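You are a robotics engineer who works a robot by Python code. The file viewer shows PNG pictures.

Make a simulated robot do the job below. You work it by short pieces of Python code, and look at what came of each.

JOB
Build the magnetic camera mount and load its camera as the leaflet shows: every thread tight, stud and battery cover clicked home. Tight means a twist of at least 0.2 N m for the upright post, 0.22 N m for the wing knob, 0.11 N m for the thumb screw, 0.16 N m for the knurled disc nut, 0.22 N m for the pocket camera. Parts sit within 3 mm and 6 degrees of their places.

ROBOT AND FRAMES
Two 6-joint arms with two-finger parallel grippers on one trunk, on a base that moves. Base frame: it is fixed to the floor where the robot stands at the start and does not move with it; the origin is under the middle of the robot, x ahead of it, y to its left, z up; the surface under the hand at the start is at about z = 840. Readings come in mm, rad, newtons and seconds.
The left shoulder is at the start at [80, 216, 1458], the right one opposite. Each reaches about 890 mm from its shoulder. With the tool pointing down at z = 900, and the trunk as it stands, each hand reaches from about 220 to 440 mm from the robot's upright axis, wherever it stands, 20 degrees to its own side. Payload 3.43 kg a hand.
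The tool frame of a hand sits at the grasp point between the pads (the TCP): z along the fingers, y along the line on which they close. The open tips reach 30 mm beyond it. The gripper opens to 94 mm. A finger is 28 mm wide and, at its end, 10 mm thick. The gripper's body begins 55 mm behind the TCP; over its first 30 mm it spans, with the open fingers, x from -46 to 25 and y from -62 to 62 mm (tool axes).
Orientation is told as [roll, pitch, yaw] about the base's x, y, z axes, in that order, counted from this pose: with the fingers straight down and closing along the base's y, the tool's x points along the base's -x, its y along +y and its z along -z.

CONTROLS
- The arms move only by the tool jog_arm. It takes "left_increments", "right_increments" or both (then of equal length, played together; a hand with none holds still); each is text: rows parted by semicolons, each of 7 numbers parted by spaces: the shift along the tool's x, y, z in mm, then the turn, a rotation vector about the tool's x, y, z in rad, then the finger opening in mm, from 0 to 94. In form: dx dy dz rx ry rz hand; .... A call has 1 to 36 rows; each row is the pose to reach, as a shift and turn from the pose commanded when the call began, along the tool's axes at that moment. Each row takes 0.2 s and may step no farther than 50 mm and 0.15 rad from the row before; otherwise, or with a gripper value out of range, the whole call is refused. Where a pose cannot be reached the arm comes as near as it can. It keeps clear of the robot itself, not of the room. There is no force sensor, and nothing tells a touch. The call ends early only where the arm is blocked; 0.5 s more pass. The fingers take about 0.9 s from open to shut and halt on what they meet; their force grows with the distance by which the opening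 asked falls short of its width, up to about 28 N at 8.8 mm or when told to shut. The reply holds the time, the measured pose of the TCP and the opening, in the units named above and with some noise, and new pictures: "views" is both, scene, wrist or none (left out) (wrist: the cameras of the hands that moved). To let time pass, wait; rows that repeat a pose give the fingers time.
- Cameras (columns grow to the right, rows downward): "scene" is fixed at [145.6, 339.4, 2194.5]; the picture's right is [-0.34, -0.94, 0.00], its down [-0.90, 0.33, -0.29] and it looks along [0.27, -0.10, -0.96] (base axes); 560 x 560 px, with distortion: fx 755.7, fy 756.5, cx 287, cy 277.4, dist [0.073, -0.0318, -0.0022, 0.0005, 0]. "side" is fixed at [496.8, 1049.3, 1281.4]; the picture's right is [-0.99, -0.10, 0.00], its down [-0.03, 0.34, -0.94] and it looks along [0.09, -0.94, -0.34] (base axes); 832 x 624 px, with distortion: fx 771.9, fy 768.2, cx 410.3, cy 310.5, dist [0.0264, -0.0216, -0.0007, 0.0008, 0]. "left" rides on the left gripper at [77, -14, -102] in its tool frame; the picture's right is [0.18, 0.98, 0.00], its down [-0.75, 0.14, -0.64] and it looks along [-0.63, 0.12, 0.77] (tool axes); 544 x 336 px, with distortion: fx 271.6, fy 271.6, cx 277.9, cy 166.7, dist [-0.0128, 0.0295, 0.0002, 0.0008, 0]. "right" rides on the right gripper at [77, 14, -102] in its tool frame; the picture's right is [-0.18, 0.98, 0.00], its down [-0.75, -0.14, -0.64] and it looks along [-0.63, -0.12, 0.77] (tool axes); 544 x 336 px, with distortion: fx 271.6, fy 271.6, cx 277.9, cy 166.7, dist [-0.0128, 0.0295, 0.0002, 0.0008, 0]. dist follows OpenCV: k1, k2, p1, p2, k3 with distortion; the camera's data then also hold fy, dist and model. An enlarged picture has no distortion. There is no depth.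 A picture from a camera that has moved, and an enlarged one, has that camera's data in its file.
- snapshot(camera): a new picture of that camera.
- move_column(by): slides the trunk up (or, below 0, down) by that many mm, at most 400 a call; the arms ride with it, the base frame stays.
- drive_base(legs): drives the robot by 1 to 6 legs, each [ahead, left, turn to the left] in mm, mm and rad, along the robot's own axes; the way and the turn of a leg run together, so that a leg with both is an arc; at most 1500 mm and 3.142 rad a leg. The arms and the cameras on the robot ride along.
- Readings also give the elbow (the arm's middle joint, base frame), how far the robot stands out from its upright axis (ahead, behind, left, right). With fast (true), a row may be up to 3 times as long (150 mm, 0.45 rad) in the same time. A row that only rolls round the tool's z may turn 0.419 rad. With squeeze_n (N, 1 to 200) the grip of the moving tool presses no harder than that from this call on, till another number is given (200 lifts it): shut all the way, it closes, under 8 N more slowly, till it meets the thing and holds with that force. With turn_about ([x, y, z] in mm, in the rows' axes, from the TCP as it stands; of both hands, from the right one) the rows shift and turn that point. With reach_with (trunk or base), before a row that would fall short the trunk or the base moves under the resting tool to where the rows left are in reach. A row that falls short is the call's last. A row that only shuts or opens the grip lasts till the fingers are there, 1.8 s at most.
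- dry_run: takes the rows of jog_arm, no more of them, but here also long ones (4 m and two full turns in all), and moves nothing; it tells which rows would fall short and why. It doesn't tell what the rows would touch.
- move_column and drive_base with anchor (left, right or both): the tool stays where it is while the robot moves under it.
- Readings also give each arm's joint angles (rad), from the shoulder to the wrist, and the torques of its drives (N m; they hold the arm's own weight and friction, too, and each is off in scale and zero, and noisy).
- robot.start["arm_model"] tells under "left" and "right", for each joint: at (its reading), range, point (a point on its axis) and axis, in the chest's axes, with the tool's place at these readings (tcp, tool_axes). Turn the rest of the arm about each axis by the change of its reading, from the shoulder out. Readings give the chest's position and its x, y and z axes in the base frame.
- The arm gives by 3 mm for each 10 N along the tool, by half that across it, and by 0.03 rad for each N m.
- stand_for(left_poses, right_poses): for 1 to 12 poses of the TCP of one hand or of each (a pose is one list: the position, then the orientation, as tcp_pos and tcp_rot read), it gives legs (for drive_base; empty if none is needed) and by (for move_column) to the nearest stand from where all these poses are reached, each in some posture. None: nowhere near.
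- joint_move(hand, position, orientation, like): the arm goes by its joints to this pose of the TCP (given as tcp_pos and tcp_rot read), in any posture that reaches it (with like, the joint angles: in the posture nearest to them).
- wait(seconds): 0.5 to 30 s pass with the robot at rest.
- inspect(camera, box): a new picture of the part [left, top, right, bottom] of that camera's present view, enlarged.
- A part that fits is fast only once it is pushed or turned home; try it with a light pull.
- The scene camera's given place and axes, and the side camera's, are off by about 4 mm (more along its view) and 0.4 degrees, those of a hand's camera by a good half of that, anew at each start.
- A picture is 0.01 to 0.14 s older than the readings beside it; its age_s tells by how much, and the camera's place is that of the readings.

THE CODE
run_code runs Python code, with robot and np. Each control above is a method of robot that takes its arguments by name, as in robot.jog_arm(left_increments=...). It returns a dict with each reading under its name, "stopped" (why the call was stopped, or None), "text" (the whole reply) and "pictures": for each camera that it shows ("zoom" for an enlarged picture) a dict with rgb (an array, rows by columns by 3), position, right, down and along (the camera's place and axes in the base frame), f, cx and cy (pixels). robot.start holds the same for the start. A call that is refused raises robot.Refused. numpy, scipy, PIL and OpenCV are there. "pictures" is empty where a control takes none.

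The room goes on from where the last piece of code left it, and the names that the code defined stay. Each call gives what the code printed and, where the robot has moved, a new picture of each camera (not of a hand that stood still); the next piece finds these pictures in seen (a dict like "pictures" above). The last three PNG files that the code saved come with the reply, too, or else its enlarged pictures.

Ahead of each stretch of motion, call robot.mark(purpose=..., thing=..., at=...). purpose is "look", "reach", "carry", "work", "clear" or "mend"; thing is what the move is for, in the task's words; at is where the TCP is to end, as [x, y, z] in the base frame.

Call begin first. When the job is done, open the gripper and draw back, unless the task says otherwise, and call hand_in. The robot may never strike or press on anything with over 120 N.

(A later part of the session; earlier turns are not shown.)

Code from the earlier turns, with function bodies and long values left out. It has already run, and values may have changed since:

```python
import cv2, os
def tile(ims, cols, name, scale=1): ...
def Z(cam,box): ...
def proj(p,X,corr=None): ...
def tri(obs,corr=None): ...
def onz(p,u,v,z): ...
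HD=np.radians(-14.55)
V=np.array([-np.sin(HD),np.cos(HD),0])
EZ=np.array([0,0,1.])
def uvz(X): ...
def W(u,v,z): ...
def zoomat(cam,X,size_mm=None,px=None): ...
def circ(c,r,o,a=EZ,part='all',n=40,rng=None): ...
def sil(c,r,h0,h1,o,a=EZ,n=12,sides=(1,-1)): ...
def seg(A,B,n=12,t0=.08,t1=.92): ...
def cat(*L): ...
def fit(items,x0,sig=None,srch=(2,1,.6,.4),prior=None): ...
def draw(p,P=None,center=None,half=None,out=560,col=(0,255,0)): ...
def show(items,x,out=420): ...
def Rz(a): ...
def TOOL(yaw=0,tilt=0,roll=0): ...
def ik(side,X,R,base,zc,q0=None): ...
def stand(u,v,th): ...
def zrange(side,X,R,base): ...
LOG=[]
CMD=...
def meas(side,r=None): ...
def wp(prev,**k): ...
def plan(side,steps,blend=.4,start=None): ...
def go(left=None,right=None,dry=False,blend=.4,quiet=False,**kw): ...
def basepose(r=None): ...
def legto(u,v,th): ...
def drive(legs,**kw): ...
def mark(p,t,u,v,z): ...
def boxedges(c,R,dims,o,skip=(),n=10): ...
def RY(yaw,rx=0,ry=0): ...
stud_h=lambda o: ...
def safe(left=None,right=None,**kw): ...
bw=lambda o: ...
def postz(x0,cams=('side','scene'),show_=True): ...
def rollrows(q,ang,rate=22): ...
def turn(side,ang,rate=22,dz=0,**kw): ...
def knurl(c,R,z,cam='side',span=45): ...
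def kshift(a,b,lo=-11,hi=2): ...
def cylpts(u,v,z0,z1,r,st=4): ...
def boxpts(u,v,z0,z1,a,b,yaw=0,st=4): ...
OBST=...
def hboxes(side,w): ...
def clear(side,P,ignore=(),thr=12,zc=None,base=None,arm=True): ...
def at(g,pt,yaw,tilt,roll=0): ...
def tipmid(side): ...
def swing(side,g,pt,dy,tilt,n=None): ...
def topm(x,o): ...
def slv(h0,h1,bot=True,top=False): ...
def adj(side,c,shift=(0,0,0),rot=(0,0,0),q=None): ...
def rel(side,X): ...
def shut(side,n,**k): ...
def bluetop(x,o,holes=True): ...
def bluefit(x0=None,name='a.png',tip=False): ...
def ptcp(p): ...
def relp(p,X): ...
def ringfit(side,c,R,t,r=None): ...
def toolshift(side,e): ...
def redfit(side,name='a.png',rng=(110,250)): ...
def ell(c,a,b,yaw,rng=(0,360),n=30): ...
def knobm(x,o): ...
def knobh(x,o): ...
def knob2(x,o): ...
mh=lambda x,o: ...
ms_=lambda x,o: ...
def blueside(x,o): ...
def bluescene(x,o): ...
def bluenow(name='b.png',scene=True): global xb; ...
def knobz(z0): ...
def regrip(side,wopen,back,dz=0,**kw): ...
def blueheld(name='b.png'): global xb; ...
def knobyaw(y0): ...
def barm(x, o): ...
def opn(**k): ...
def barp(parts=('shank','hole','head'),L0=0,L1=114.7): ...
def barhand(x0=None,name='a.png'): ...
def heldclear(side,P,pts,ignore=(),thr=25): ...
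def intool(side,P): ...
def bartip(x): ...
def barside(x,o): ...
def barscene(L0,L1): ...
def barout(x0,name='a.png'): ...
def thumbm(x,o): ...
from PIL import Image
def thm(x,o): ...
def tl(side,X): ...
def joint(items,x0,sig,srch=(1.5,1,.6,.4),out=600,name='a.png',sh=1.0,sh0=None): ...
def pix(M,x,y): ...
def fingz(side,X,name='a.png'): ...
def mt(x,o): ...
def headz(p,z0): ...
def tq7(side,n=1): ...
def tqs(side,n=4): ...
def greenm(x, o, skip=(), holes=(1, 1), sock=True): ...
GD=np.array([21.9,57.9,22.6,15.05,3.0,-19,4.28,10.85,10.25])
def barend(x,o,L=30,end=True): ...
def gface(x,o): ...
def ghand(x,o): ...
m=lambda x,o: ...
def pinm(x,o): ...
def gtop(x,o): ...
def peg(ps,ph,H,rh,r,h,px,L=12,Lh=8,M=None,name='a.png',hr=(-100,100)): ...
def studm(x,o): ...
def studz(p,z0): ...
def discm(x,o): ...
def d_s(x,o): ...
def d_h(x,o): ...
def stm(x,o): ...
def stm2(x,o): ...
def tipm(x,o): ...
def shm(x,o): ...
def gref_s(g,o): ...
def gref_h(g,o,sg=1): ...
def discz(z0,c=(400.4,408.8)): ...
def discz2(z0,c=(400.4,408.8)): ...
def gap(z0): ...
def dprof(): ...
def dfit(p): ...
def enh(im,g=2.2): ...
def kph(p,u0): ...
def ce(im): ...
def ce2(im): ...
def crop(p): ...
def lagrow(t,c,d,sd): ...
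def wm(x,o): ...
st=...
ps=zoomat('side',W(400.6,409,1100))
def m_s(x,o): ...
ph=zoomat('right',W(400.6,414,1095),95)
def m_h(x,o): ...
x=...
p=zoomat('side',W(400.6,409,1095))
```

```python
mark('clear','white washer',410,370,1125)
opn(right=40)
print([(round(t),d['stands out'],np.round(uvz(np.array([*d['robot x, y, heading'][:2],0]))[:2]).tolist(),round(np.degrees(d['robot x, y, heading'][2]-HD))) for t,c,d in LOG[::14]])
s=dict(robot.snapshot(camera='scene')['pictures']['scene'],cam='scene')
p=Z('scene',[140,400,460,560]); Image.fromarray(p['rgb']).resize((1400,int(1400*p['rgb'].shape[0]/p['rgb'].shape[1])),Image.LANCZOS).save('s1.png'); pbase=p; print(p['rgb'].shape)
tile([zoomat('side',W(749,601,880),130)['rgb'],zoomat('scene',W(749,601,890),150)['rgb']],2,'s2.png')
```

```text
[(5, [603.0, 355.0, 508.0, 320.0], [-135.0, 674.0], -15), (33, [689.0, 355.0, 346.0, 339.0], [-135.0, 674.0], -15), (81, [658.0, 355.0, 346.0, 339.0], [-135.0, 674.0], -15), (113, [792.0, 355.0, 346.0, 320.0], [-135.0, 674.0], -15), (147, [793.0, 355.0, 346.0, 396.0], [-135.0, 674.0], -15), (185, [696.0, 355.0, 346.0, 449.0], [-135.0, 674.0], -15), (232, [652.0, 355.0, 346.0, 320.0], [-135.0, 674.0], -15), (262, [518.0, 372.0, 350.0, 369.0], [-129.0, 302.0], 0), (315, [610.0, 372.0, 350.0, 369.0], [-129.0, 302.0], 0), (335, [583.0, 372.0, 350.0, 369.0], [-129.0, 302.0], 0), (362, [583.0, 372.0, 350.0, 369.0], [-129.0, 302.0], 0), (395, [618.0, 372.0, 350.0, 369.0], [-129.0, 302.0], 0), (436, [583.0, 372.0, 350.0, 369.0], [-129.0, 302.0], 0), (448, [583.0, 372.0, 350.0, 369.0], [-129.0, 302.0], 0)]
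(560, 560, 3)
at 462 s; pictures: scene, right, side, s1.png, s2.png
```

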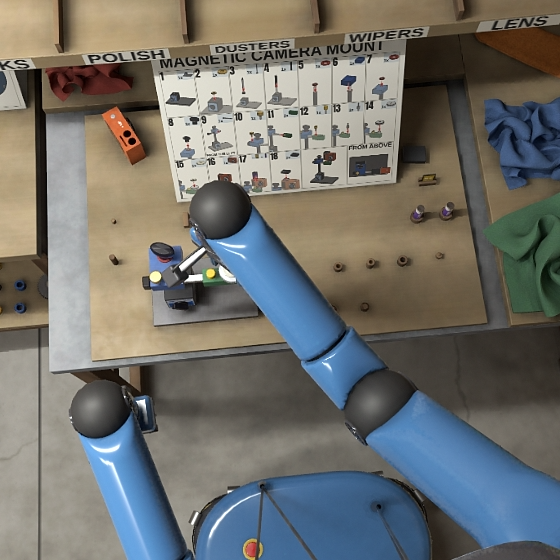

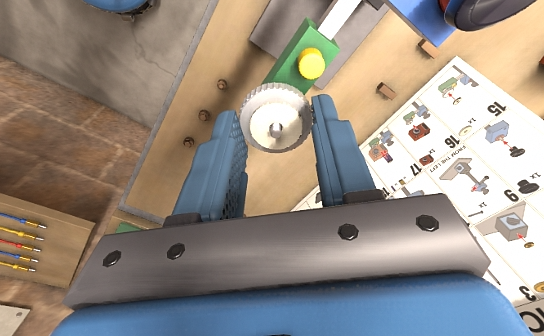

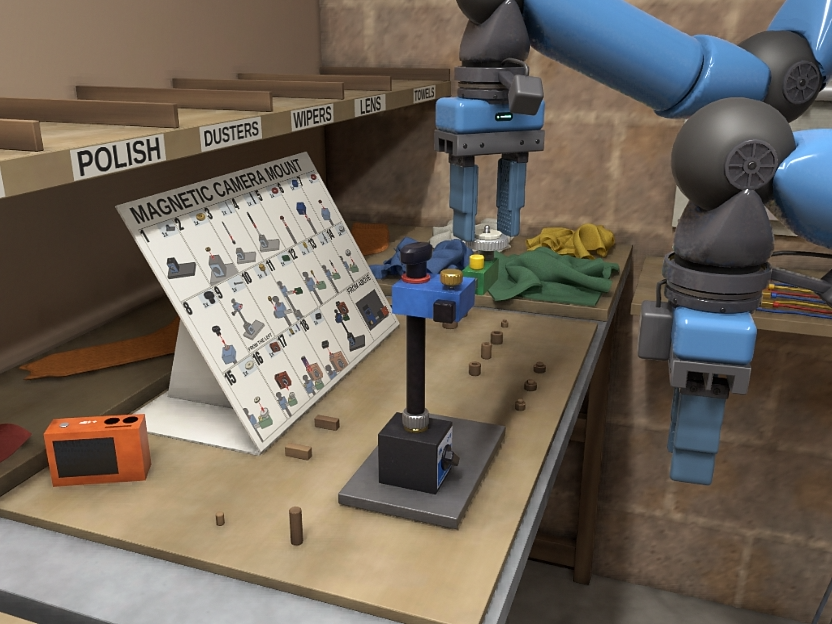

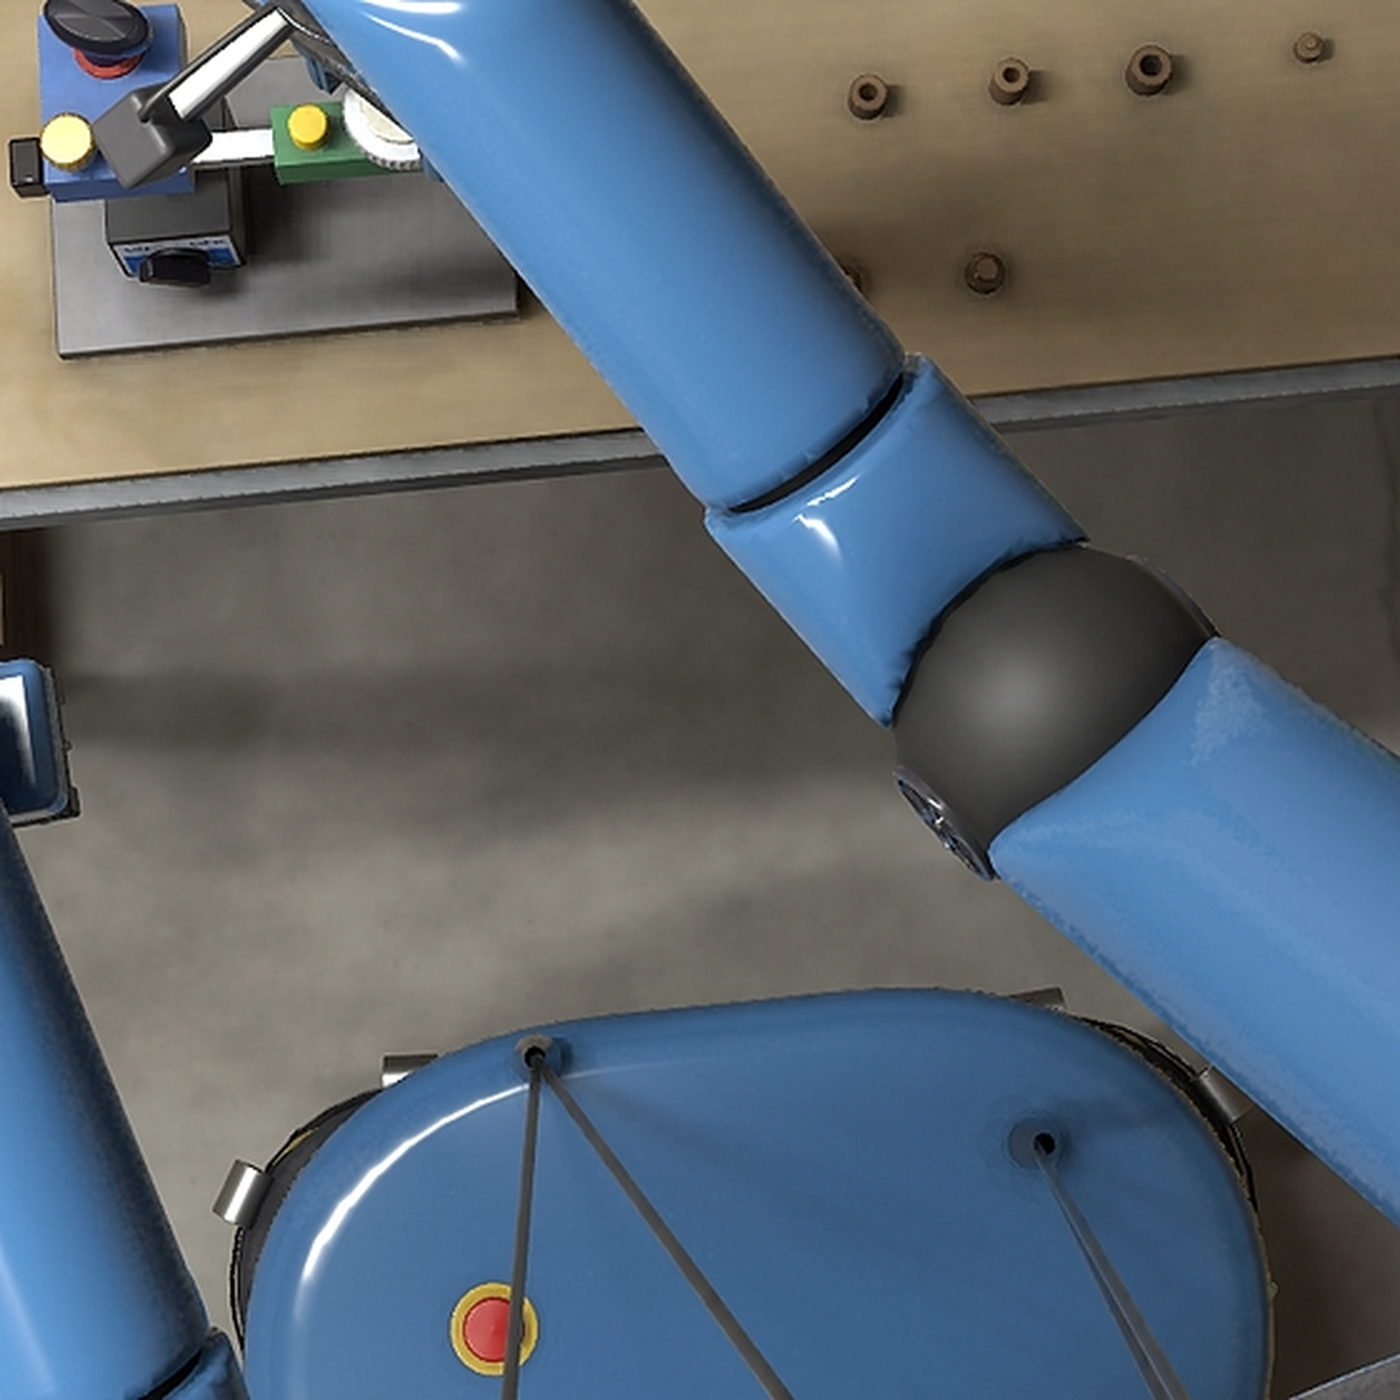

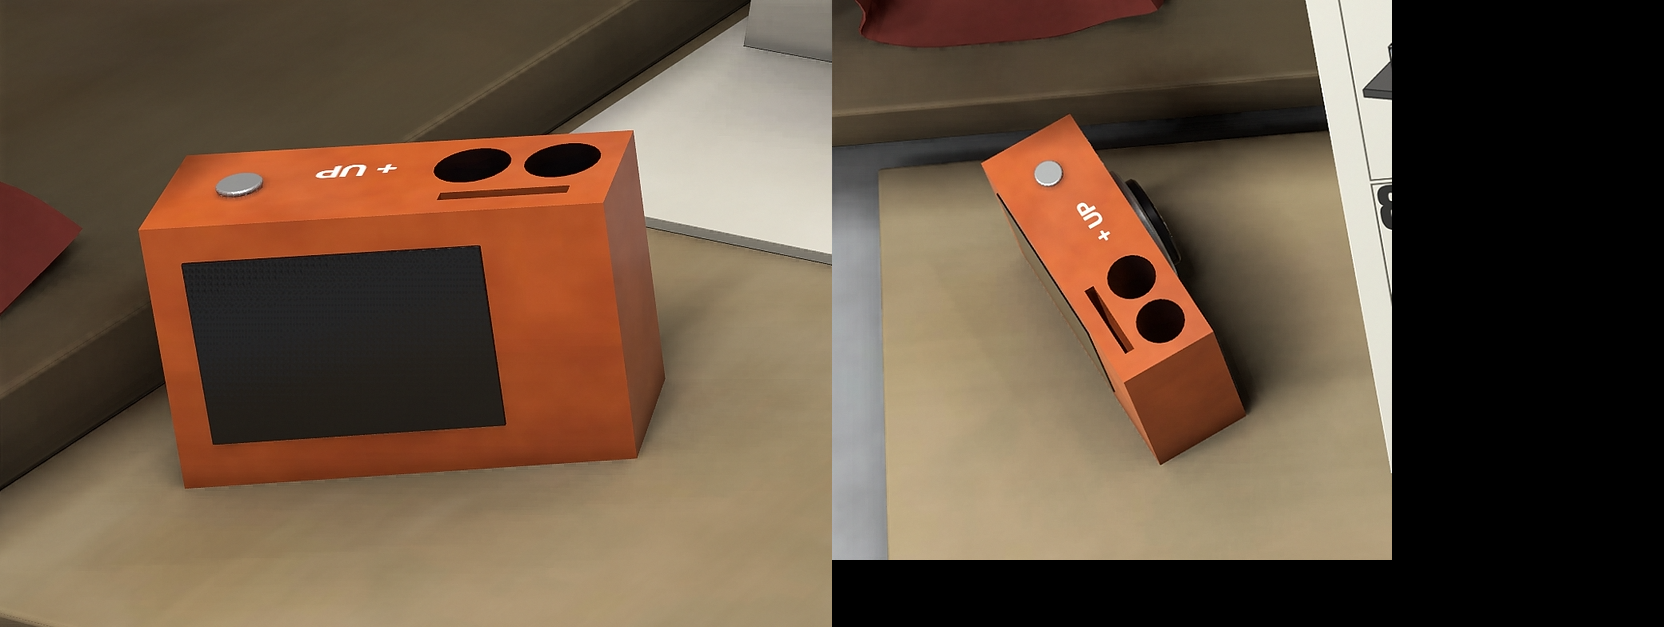

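```python
b=basepose(); B0=uvz(np.array([b[0],b[1],0]))
for (x_,y_,z_) in [(410,1057,100),(215,1200,100),(1050,990,100),(1245,1110,100),(750,1000,250),(750,1000,200),(900,990,200),(250,1350,200),(1268,1300,200),(535,1052,330),(1045,1142,330)]:
    print((x_,y_,z_),(uvz(onz(pbase,x_*.4,y_*.4,z_))-B0).round())
def camm(x,o,feat=True):
    g=CD if len(x)<=6 else x[6:]
    R=RY(*x[3:6]); c=W(*x[:3]); L=[boxedges(c,R,g[:3],o)]   # x axis: from battery end to button end; y: toward the screen
    if feat and (o-c)@R[:,2]>20:
        L+=[circ(c+R[:,0]*g[3]+R[:,1]*g[5],g[6],o,R[:,2],n=14),circ(c+R[:,0]*g[4]+R[:,1]*g[5],g[6],o,R[:,2],n=14)]
        s0=c+R[:,0]*g[7]+R[:,1]*g[8]; P_=[s0+R[:,0]*a*g[9]/2+R[:,1]*b_*g[10]/2 for a,b_ in[(-1,-1),(1,-1),(1,1),(-1,1)]]
        L+=[seg(P_[0],P_[1],8),seg(P_[2],P_[3],8),seg(P_[1],P_[2],2,.3,.7),seg(P_[3],P_[0],2,.3,.7)]
    return cat(*L)
CD=np.array([90,31.7,60,-15,-33,-4,7.6,-24,9.5,25,3.4])
it=[(zoomat('side',W(749,601,880),110),camm),(zoomat('scene',W(749,601,890),150),camm)]
x=fit(it,[749.3,601.3,911.5,27.3,0,0,*CD],[2,2,1,2,.01,.01,1,1,1,1,1,1,.5,1,1,1,.5],srch=(2,1.5,1,.6,.4)); print(x,fit.rms,fit.n); tile(show(it,x,900),2,'a.png')
```

```text
(410, 1057, 100) [235. 191. 100.]
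(215, 1200, 100) [164. 314. 100.]
(1050, 990, 100) [ 236. -203.  100.]
(1245, 1110, 100) [ 155. -311.  100.]
(750, 1000, 250) [243. -13. 250.]
(750, 1000, 200) [245. -15. 200.]
(900, 990, 200) [ 242. -103.  200.]
(250, 1350, 200) [ 82. 287. 200.]
(1268, 1300, 200) [  52. -291.  200.]
(535, 1052, 330) [225. 109. 330.]
(1045, 1142, 330) [ 152. -160.  330.]
[749.28 601.44 911.63  27.59  -0.     0.    89.8   31.98  59.78 -14.94 -32.9   -4.03   7.46 -23.94   9.05  25.51   3.13] 0.11320119465012941 (273, 276)
at 462 s; pictures: a.png
```

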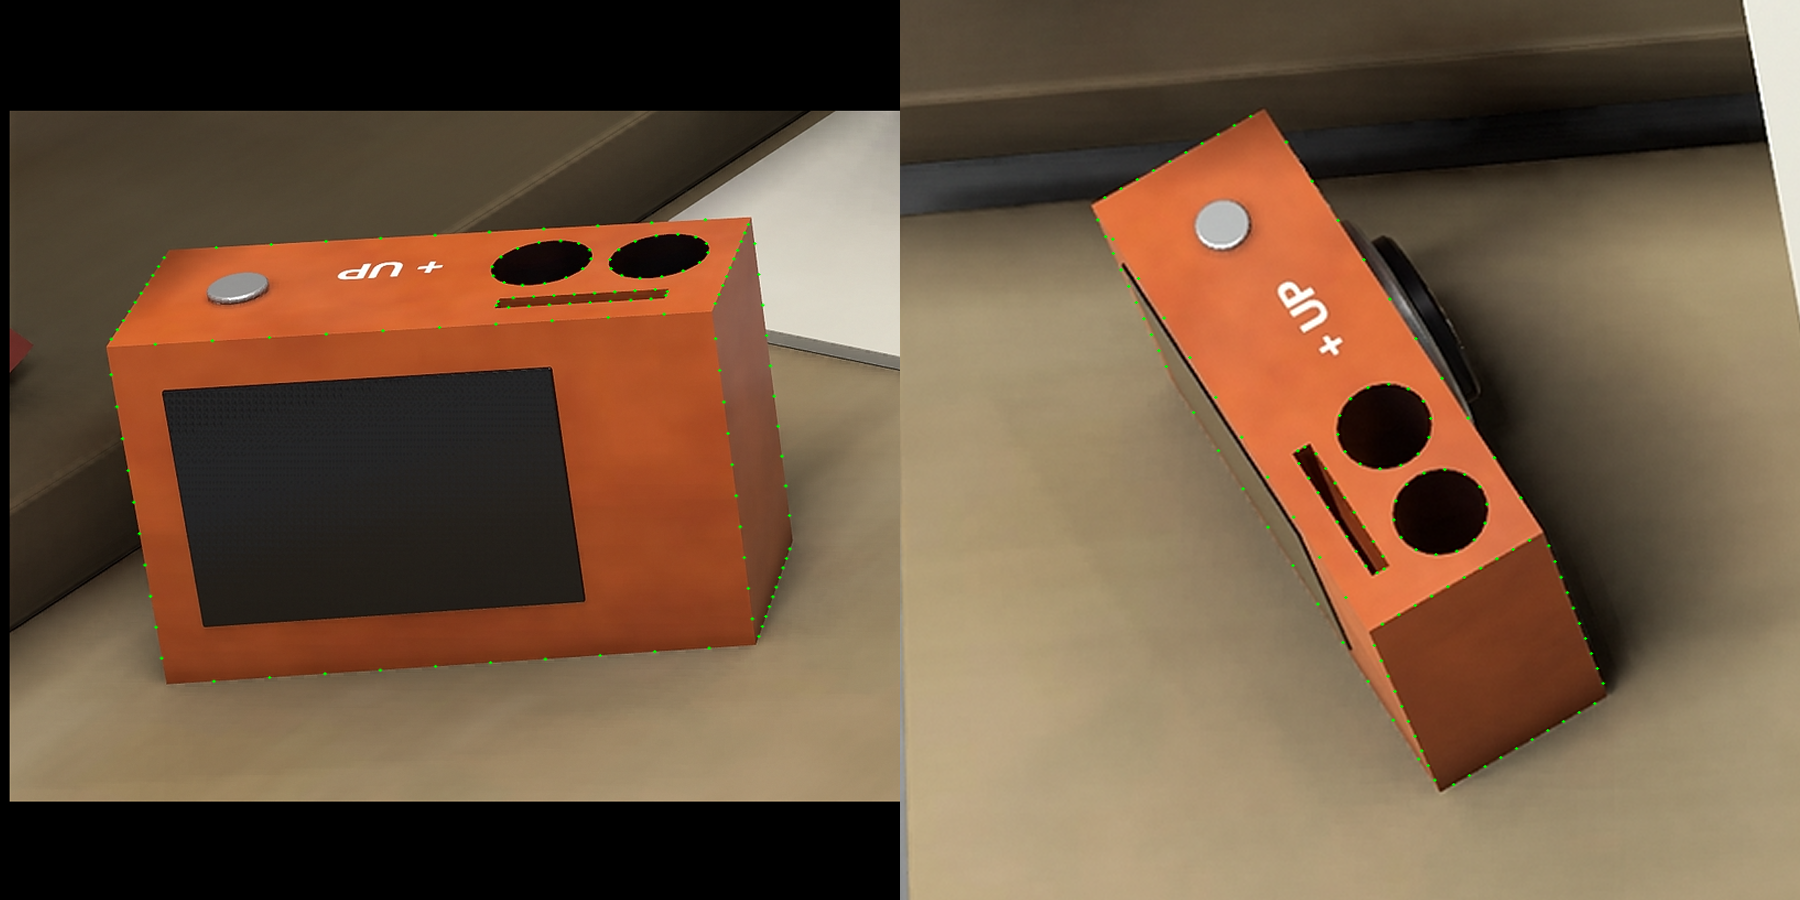

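```python
CD=np.array([90,32,60,-15,-33,-4,7.5,-24,9,25.5,3.1]); C0=x[:6].copy()
LA=W(618,0,857); LU=W(147,0,259); LU/=np.linalg.norm(LU)
def rect(p,v0,v1,s0,s1,k=8):
    vv,ss=np.meshgrid(np.arange(v0,v1,-1/k),np.arange(s1,s0,-1/k)); X=LA+vv[...,None]*V+ss[...,None]*LU; q=proj(p,X).astype(np.float32)
    return cv2.remap(p['rgb'],q[...,0],q[...,1],cv2.INTER_CUBIC)
pA=zoomat('scene',LA+140*V+45*LU); pB=zoomat('side',LA+150*V+45*LU,170); pC=zoomat('scene',LA+225*V+45*LU); pD=zoomat('scene',LA+400*V+45*LU)
tile([rect(pA,195,90,5,90,9),rect(pC,275,180,5,90,9)],2,'s1.png')
tile([rect(pD,460,330,5,90,9)],1,'s2.png')
Image.fromarray(Z('side',[0,150,240,420])['rgb']).save('s3.png')
```

```text
at 462 s; pictures: s1.png, s2.png, s3.png
```

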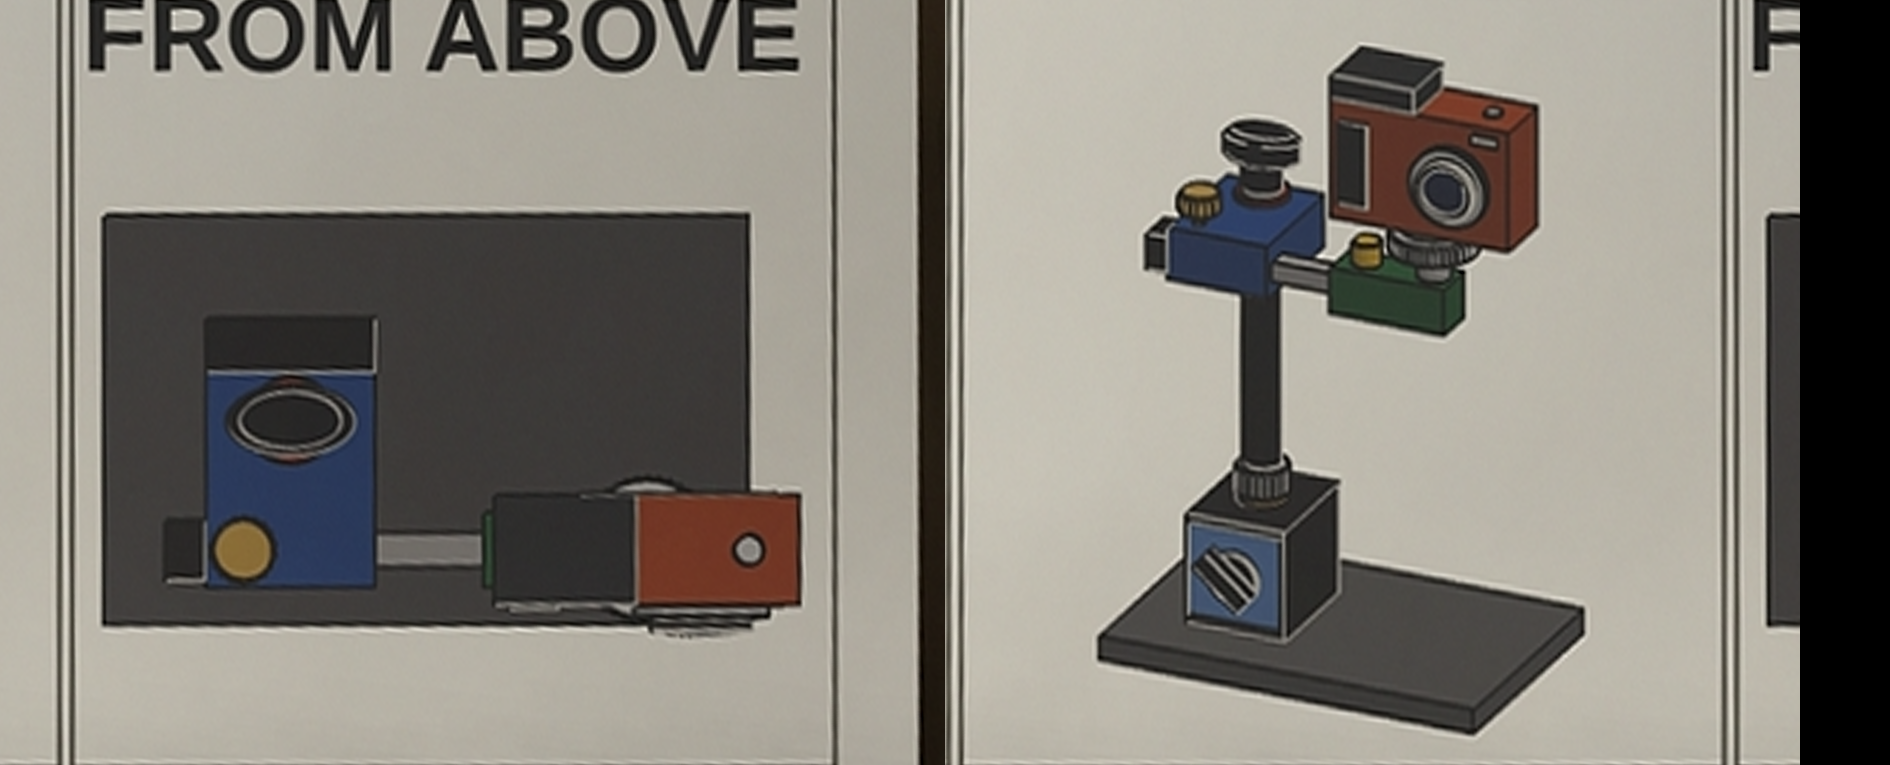

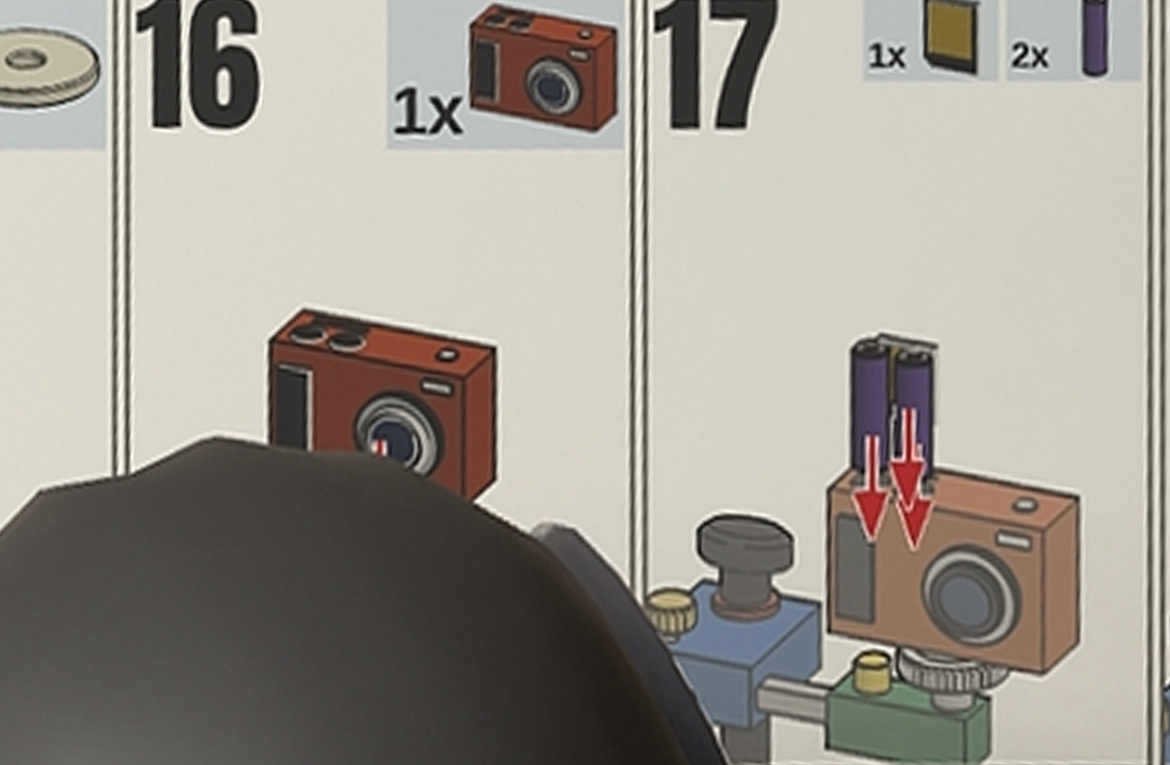

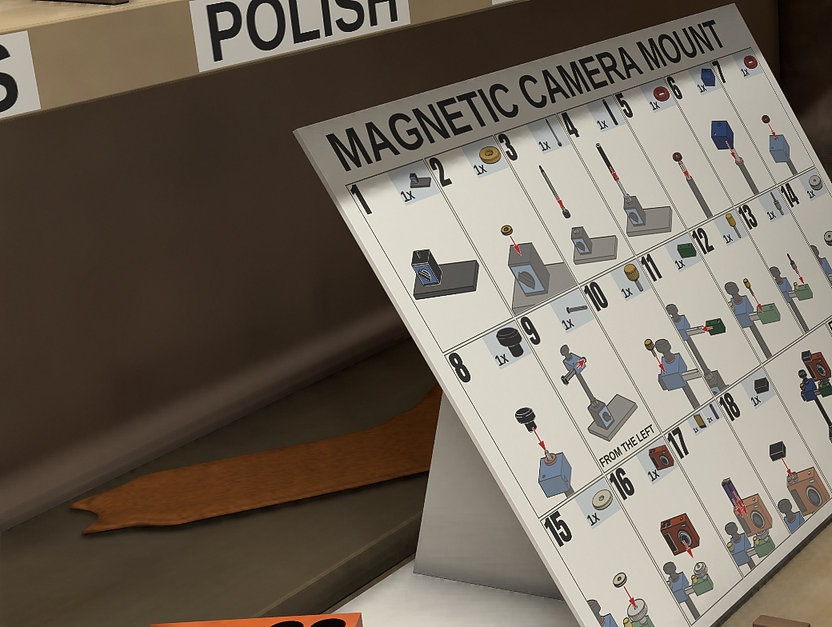

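```python
S_=zoomat('scene',W(724,600,1175),150); D_=Z('side',[0,110,200,260])
tile([cv2.resize(S_['rgb'],None,fx=1.5,fy=1.5,interpolation=cv2.INTER_CUBIC),D_['rgb']],2,'s1.png')
def line_on(p,u,z,v0,v1,im,col,k=1):
    q=proj(p,np.array([W(u,v,z) for v in np.linspace(v0,v1,30)]))*k
    for a in q: cv2.circle(im,(int(a[0]),int(a[1])),1,col,-1)
A=cv2.resize(S_['rgb'],None,fx=1.5,fy=1.5,interpolation=cv2.INTER_CUBIC).copy(); B=D_['rgb'].copy()
line_on(S_,724,1160,500,720,A,(0,255,0),1.5); line_on(D_,724,1160,500,720,B,(0,255,0))
S2=zoomat('scene',W(820,620,870),220); D2=Z('side',[0,340,240,520]); A2=cv2.resize(S2['rgb'],None,fx=1.5,fy=1.5,interpolation=cv2.INTER_CUBIC).copy(); B2=D2['rgb'].copy()
for u_,z_,col in((815,852,(0,255,0)),(840,870,(0,255,255))):
    line_on(S2,u_,z_,520,720,A2,col,1.5); line_on(D2,u_,z_,520,720,B2,col)
tile([A,B,A2,B2],2,'s1.png')
print({k:(OBST[k].min(0).round(),OBST[k].max(0).round()) for k in('peg','shelf','leaflet','camera','table')})
sc=zoomat('scene',W(500,650,860),200); print(uvz(onz(sc,*proj(sc,W(500,650,860)),860)))
for px in((114,221),(114,258)):
    p=Z('scene',[px[0]-47,px[1]-47,px[0]+47,px[1]+47]); print(uvz(onz(p,280,280,865)))
```

```text
{'peg': (array([502., 627., 852.]), array([514., 639., 886.])), 'shelf': (array([ 724., -200., 1158.]), array([ 924., 1000., 1190.])), 'leaflet': (array([618.,  93., 854.]), array([ 765.,  509., 1116.])), 'camera': (array([702., 566., 852.]), array([796., 636., 912.])), 'table': (array([ 315., -100.,  845.]), array([825., 760., 852.]))}
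[500. 650. 860.]
[585.53 630.36 865.  ]
[512.99 632.89 865.  ]
at 462 s; pictures: s1.png
```

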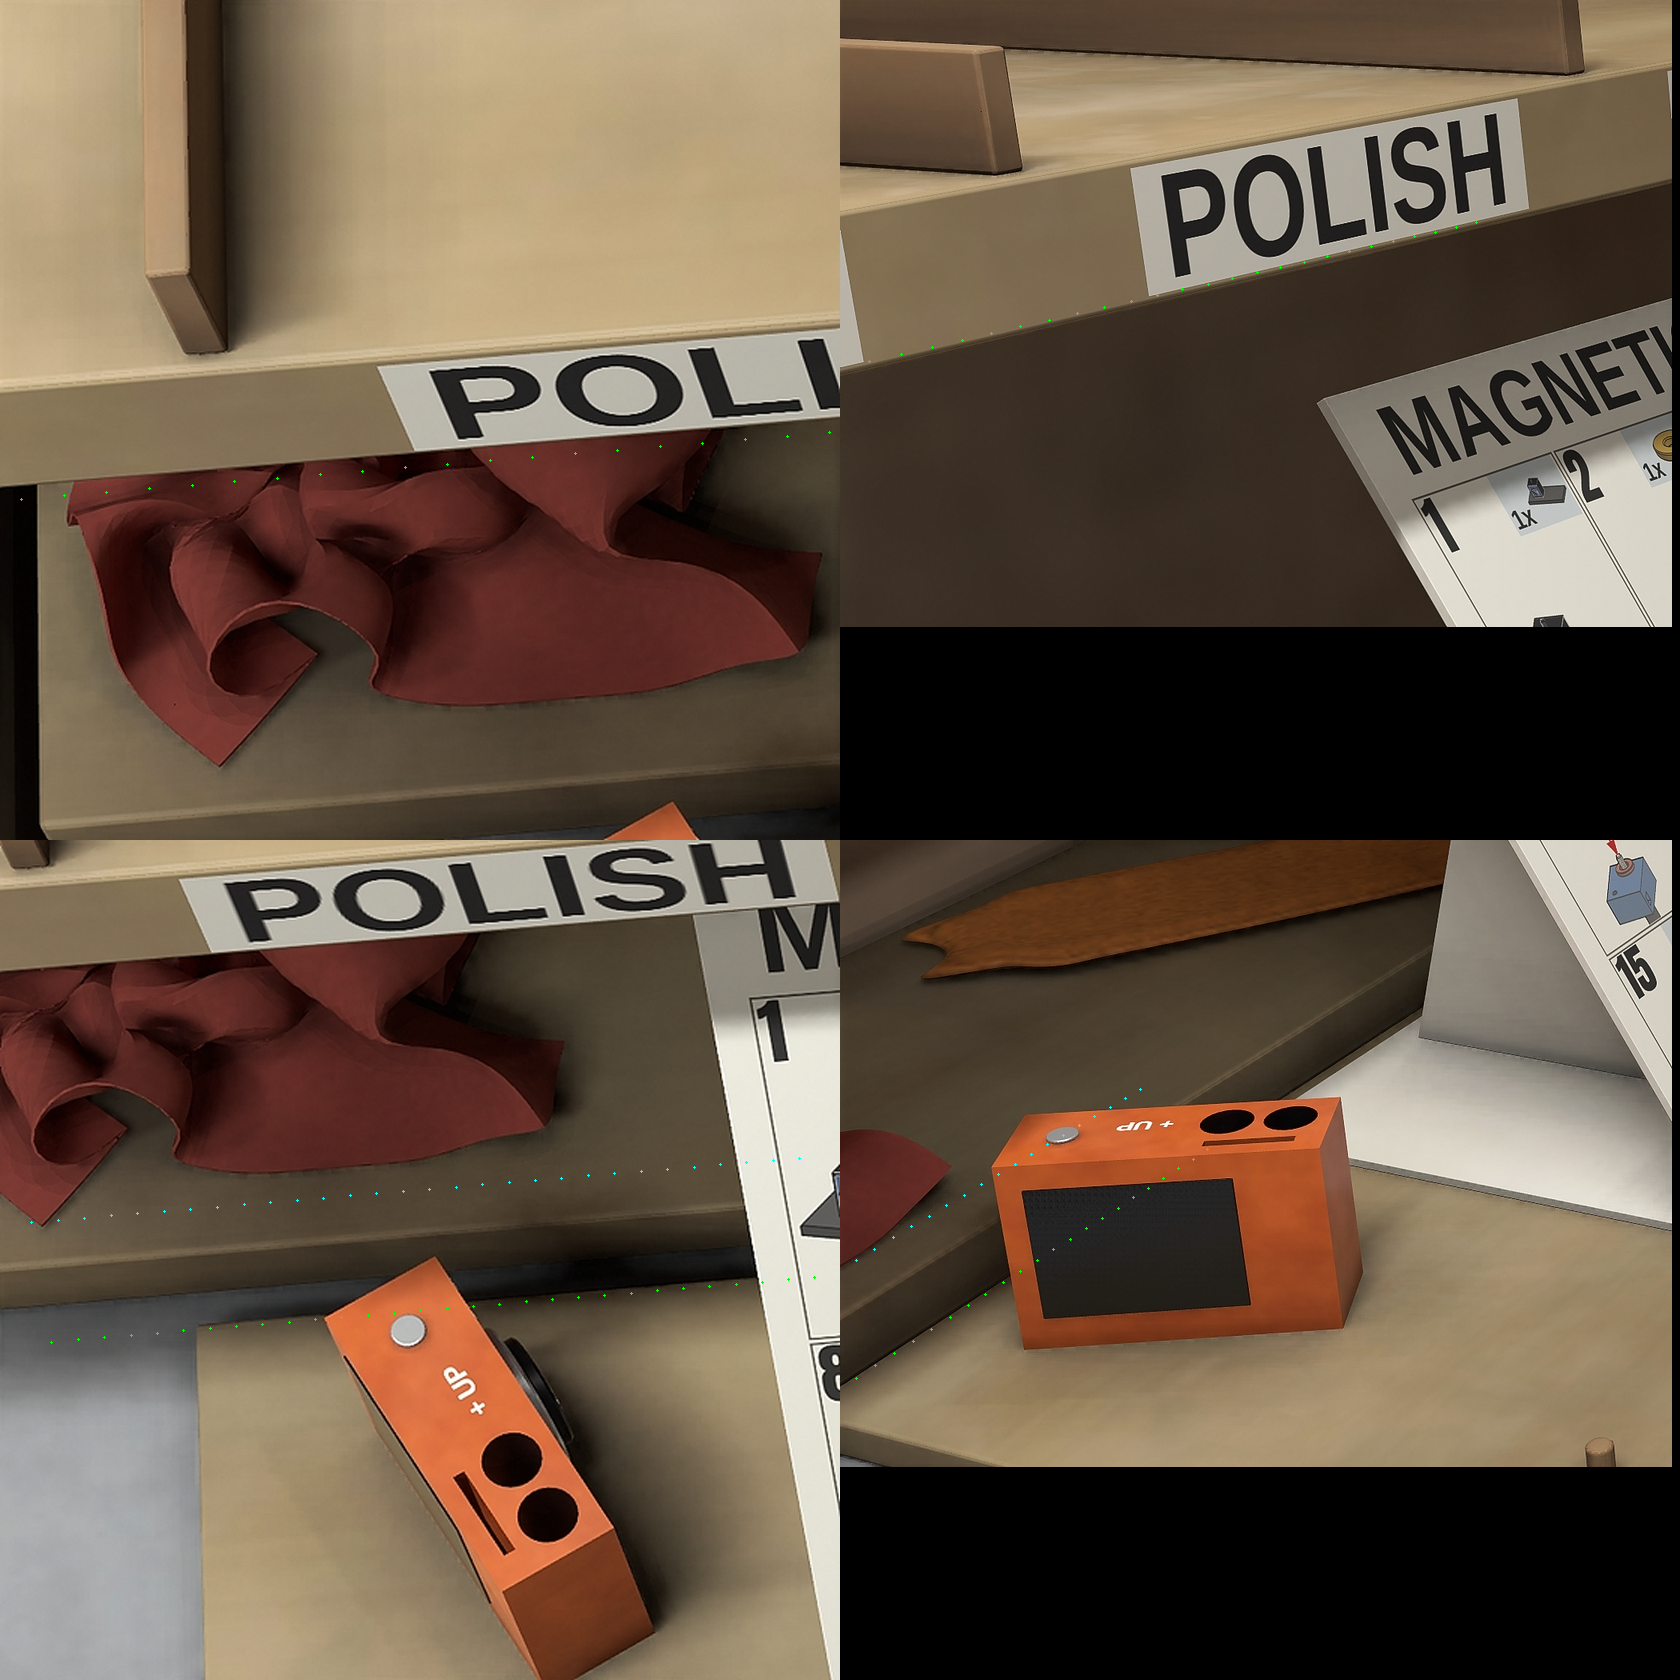

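```python
OBST['peg2']=cylpts(584,630,852,866,4); OBST['ledge']=boxpts(900,400,852,868,144,700,0,8); OBST['white']=cylpts(400.6,409,1092,1095.6,15)
OBST['camera']=boxpts(C0[0],C0[1],852,911.7,90,32,C0[3],2)
B1=stand(-34,524,-20); ax=np.array([np.cos(np.radians(C0[3])),np.sin(np.radians(C0[3]))]); nx=np.array([-ax[1],ax[0]]); YC=C0[3]-90
pre=np.array([638,692]); lat=C0[:2]+nx*40
def chk(side,q,base,zc):
    r=ik(side,W(*q[:3]),TOOL(*q[3:6]),base,zc); return None if r is None else (round(float(r[1]),3),round(float(r[2])))
for q in ([*pre,897],[*lat,893],[*C0[:2],893],[*C0[:2],899],[*pre,899]): print(np.round(q),chk('left',[*q,YC,0,0],B1,1297))
P=plan('left',[dict(u=lat[0],v=lat[1],z=893),dict(u=C0[0],v=C0[1],sp=40)],start=np.array([*pre,897,YC,0,0,94.]))
clear('left',P,thr=45,zc=1297,base=B1)
P=plan('left',[dict(dz=6),dict(u=pre[0],v=pre[1])],start=np.array([*C0[:2],893,YC,0,0,90.])); clear('left',P,thr=45,zc=1297,base=B1,ignore=('camera',))
for z,zc in((950,1348),(1000,1398),(1050,1448),(1106,1504)): clear('left',np.array([[*pre,z,YC,0,0,94.]]),thr=45,zc=zc,base=B1)
B2=stand(-77,-68,46.5)
for q in ([400.6,409,1130],[400.6,409,1146],[400.6,409,1175],[400.6,409,1197]): print('L',q,chk('left',[*q,26,0,0],B2,1506))
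for q in ([396.6,424,1230],[396.6,442,1230],[396.6,442,1178],[409.6,433,1178],[409.6,433,1215],[543,63,918],[543,8,918],[613,35,905],[665,50,887]): print('R',q,chk('right',[*q,50,0,0],B2,1506),zrange('right',W(*q),TOOL(50),B2))
```

```text
[638 692 897] (0.014, 559)
[731. 637. 893.] (0.295, 651)
[749. 601. 893.] (0.424, 672)
[749. 601. 899.] (0.401, 671)
[638 692 899] (0.009, 558)
clearance left {'leaflet': (40.7, 'body', 9.0), 'shelf': (12.7, 'forearm', 9.0), 'table': (11.0, 'f+', 4.0), 'camera': (2.0, 'f+', 9.0), 'peg2': (22.1, 'f-', 0.0), 'ledge': (21.8, 'f+', 9.0)}
clearance left {'shelf': (8.4, 'ball', 1.0), 'table': (13.7, 'f+', 0.0), 'peg2': (22.4, 'f-', 4.5), 'ledge': (29.0, 'f+', 0.0)}
clearance left {'shelf': (40.1, 'ball', 0.0)}
clearance left {'shelf': (35.0, 'wrist', 0.0)}
clearance left {'shelf': (17.7, 'body', 0.0)}
clearance left {'shelf': (17.7, 'body', 0.0)}
L [400.6, 409, 1130] (0.309, 662)
L [400.6, 409, 1146] (0.262, 658)
L [400.6, 409, 1175] (0.185, 652)
L [400.6, 409, 1197] (0.132, 648)
R [396.6, 424, 1230] (0.058, 643) (1484, 1508)
R [396.6, 442, 1230] (0.14, 659) (1436, 1508)
R [396.6, 442, 1178] (0.267, 667) (1388, 1508)
R [409.6, 433, 1178] (0.248, 664) (1400, 1508)
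R [409.6, 433, 1215] (0.157, 658) (1436, 1508)
R [543, 63, 918] (0.48, 603) (1364, 1508)
R [543, 8, 918] (0.448, 585) (1364, 1508)
R [613, 35, 905] (0.641, 651) (1316, 1508)
R [665, 50, 887] (-0.238, 705) (1244, 1460)
at 462 s; pictures: none, as the robot has not moved
```

```python
sdn=Z('side',[500,180,832,430]); print(sdn['rgb'].shape)
hh=Z('right',[0,130,280,336]); print(hh['rgb'].shape)
tile([sdn['rgb'],cv2.resize(hh['rgb'],None,fx=1.7,fy=1.7,interpolation=cv2.INTER_CUBIC)],2,'s1.png')
b=basepose(); Xl=uvz(Rz(b[2]-B1[2])@(W(637,693,0)-[B1[0],B1[1],0])+[b[0],b[1],0]); print(Xl)
stR=[dict(du=8,dv=-8,dz=7,sp=80),dict(u=428,v=372,z=1127,sp=150),dict(u=330,v=170,z=1040,yaw=-25,w=34),dict(u=195,v=30,z=1000,yaw=-20)]
stL=[dict(u=330,v=680,z=1030,yaw=-20,w=60),dict(u=Xl[0],v=Xl[1],z=1103,yaw=YC+20,w=94)]
clear('right',plan('right',stR),thr=25); clear('left',plan('left',stL),thr=40); go(left=stL,right=stR,dry=True)
```

```text
(627, 832, 3)
(333, 544, 3)
[444.52 689.51   0.  ]
clearance right {'pin': (17.3, 'f+', 0.0), 'stud': (13.7, 'f-', 0.0), 'disc': (4.2, 'f-', 0.0), 'white': (2.0, 'f-', 0.0)}
clearance left {}
15 rows: right hand would fall short: row 5, 6, 7, 8 (row 5: joint 5 at its end (1 is at the shoulder); short by 21.0 mm and 0.035 rad; another posture of the arm reaches the last pose; with reach_with the robot looks for a place from which the rows are in reach)
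at 462 s; pictures: scene, side, s1.png
```

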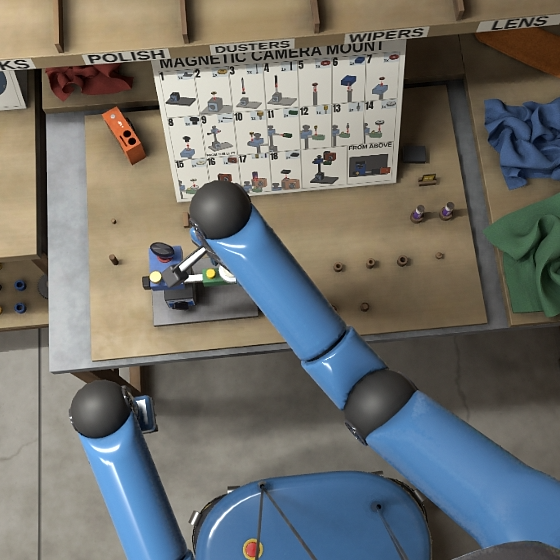

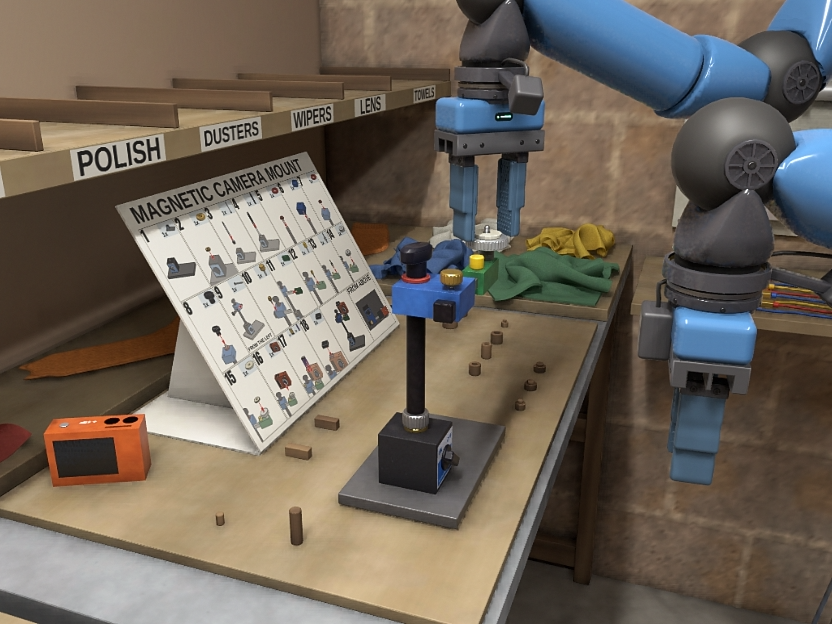

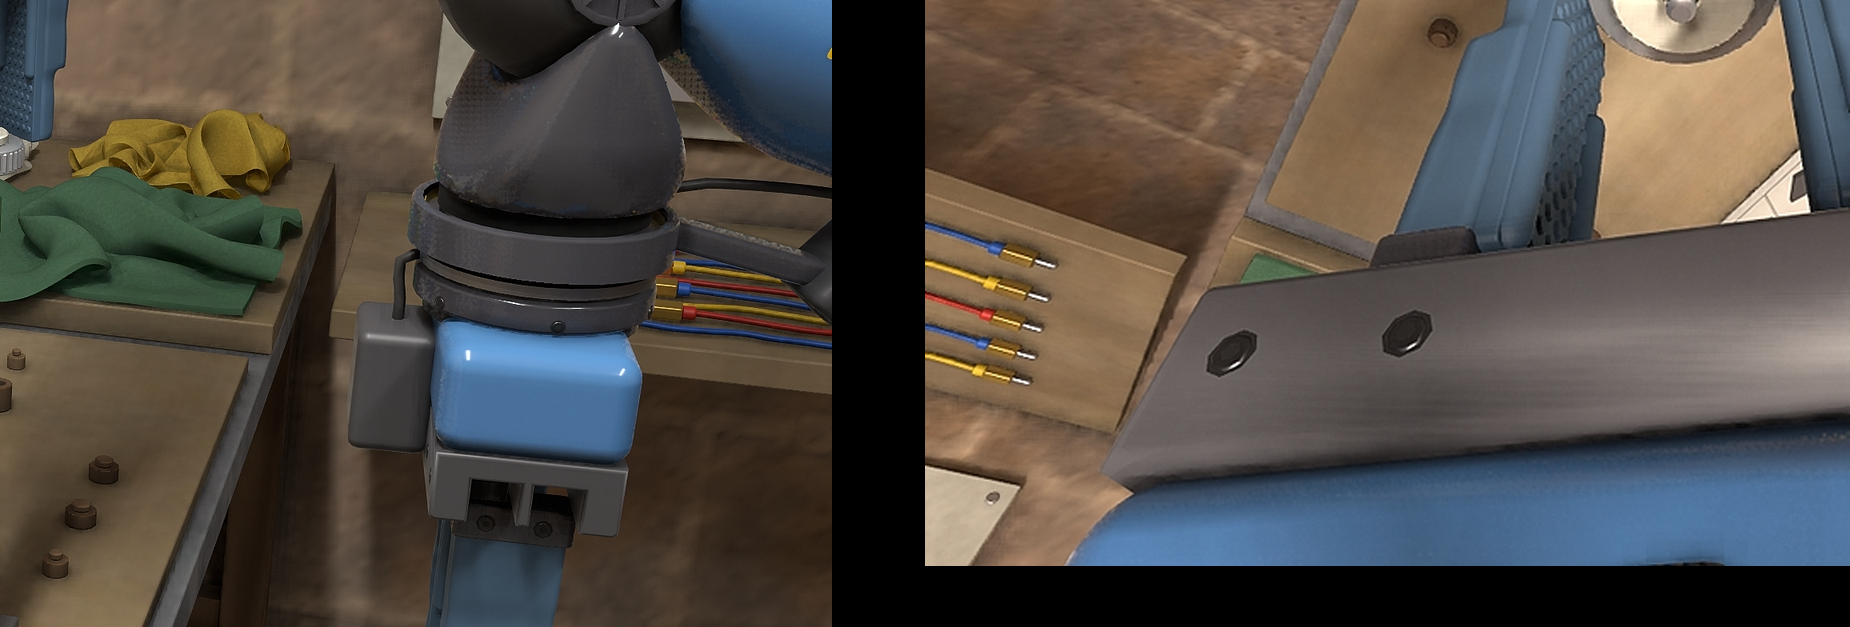

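```python
for a_,b_ in [((331,313),(1181,274)),((272,326),(1232,240)),((369,192),(1114,431)),((436,122),(1018,486))]:
    X,e=tri([(sdn,*a_),(hh,(b_[0]-925)/1.7,b_[1]/1.7)]); print(uvz(X).round(),np.round(e,1))
stR=[dict(du=8,dv=-8,dz=7,sp=80),dict(u=432,v=368,z=1125,sp=150),dict(u=420,v=300,z=1085,yaw=-38),dict(u=330,v=150,z=1020,yaw=-25,w=34),dict(u=195,v=30,z=1000,yaw=-20)]
clear('right',plan('right',stR),thr=25); go(left=stL,right=stR,dry=True)
```

```text
[ 293. -199.  832.] [1.9 1.9]
[321. -90. 856.] [0.3 0.3]
[ 291. -529.  835.] [1.6 1.6]
[ 242. -541.  899.] [0.3 0.3]
clearance right {'pin': (17.4, 'f+', 0.0), 'stud': (13.7, 'f-', 0.0), 'disc': (4.2, 'f-', 0.0), 'white': (2.0, 'f-', 0.0)}
15 rows: every row is in reach
at 462 s; pictures: scene, side
```

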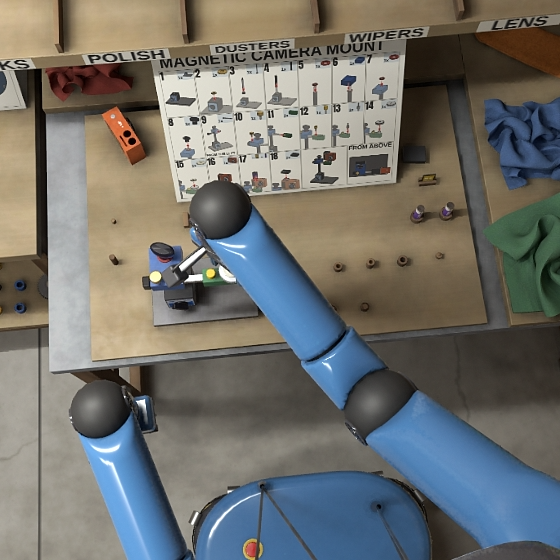

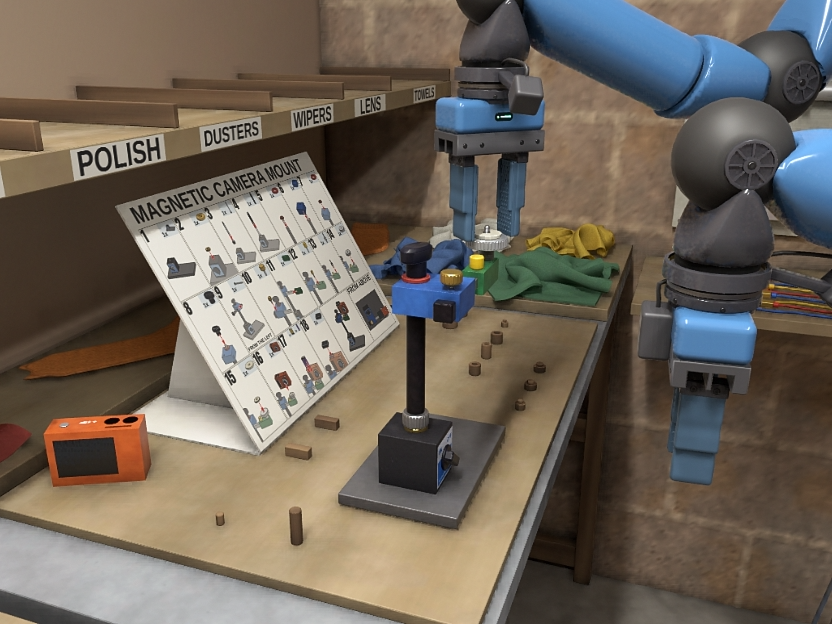

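```python
mark('clear','white washer',195,30,1000)
safe(left=stL,right=stR)
mark('reach','pocket camera',C0[0],C0[1],893)
drive([legto(-34,524,-20)])
print(CMD['left'],meas('left'))
for z,zc in((900,1297),(1000,1398),(1050,1448),(1103,1504)): clear('left',np.array([wp(meas('left'),z=z)]),thr=30,zc=zc)
clear('right',np.array([wp(meas('right'),z=790)]),thr=100,zc=1297)
```

```text
t=464.9 left at [ 447.18  686.87 1104.    -42.52    0.23   -0.23   93.6 ] err [ 2.66 -2.64  1.   -0.1   0.23 -0.23] zc 1506.1 j6,7 [-1.99, -1.072] tq [-0.14, 17.32, -0.45, 7.75, 0.01, 0.0, -0.02]
t=464.9 right at [193.93  28.22 997.5  -20.23  -0.     0.23  34.3 ] err [-1.07 -1.78 -2.5  -0.23 -0.    0.23] zc 1506.1 j6,7 [-1.864, 0.115] tq [0.44, 3.82, -1.26, 7.09, 0.01, 0.21, 0.11]
t=467.2 left at [ 641.1   689.27 1101.7   -62.8     0.17   -0.4    93.6 ] err [ 1.02 -5.44 -1.3  -0.14  0.17 -0.4 ] zc 1506.6 j6,7 [-1.99, -1.072] tq [-0.34, 17.19, -0.7, 7.4, 0.15, -0.06, -0.02]
t=467.2 right at [175.64 160.78 999.6  -40.45  -0.11  -0.    34.3 ] err [-2.11 -1.51 -0.4  -0.21 -0.11 -0.  ] zc 1506.6 j6,7 [-1.868, 0.12] tq [0.64, 4.12, -1.28, 7.04, -0.03, 0.2, 0.1]
base [-31.54 528.32] -20.214366616583575
[ 640.08  694.71 1103.    -62.66    0.      0.     94.  ] [ 641.1   689.27 1101.7   -62.8     0.17   -0.4    93.6 ]
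clearance left {'table': (17.6, 'f+', 0.0), 'peg2': (20.9, 'f-', 0.0)}
clearance left {}
clearance left {'shelf': (14.5, 'body', 0.0)}
clearance left {'shelf': (14.7, 'body', 0.0)}
clearance right {'table': (85.4, 'body', 0.0)}
at 467 s; pictures: scene, right, left, side
```

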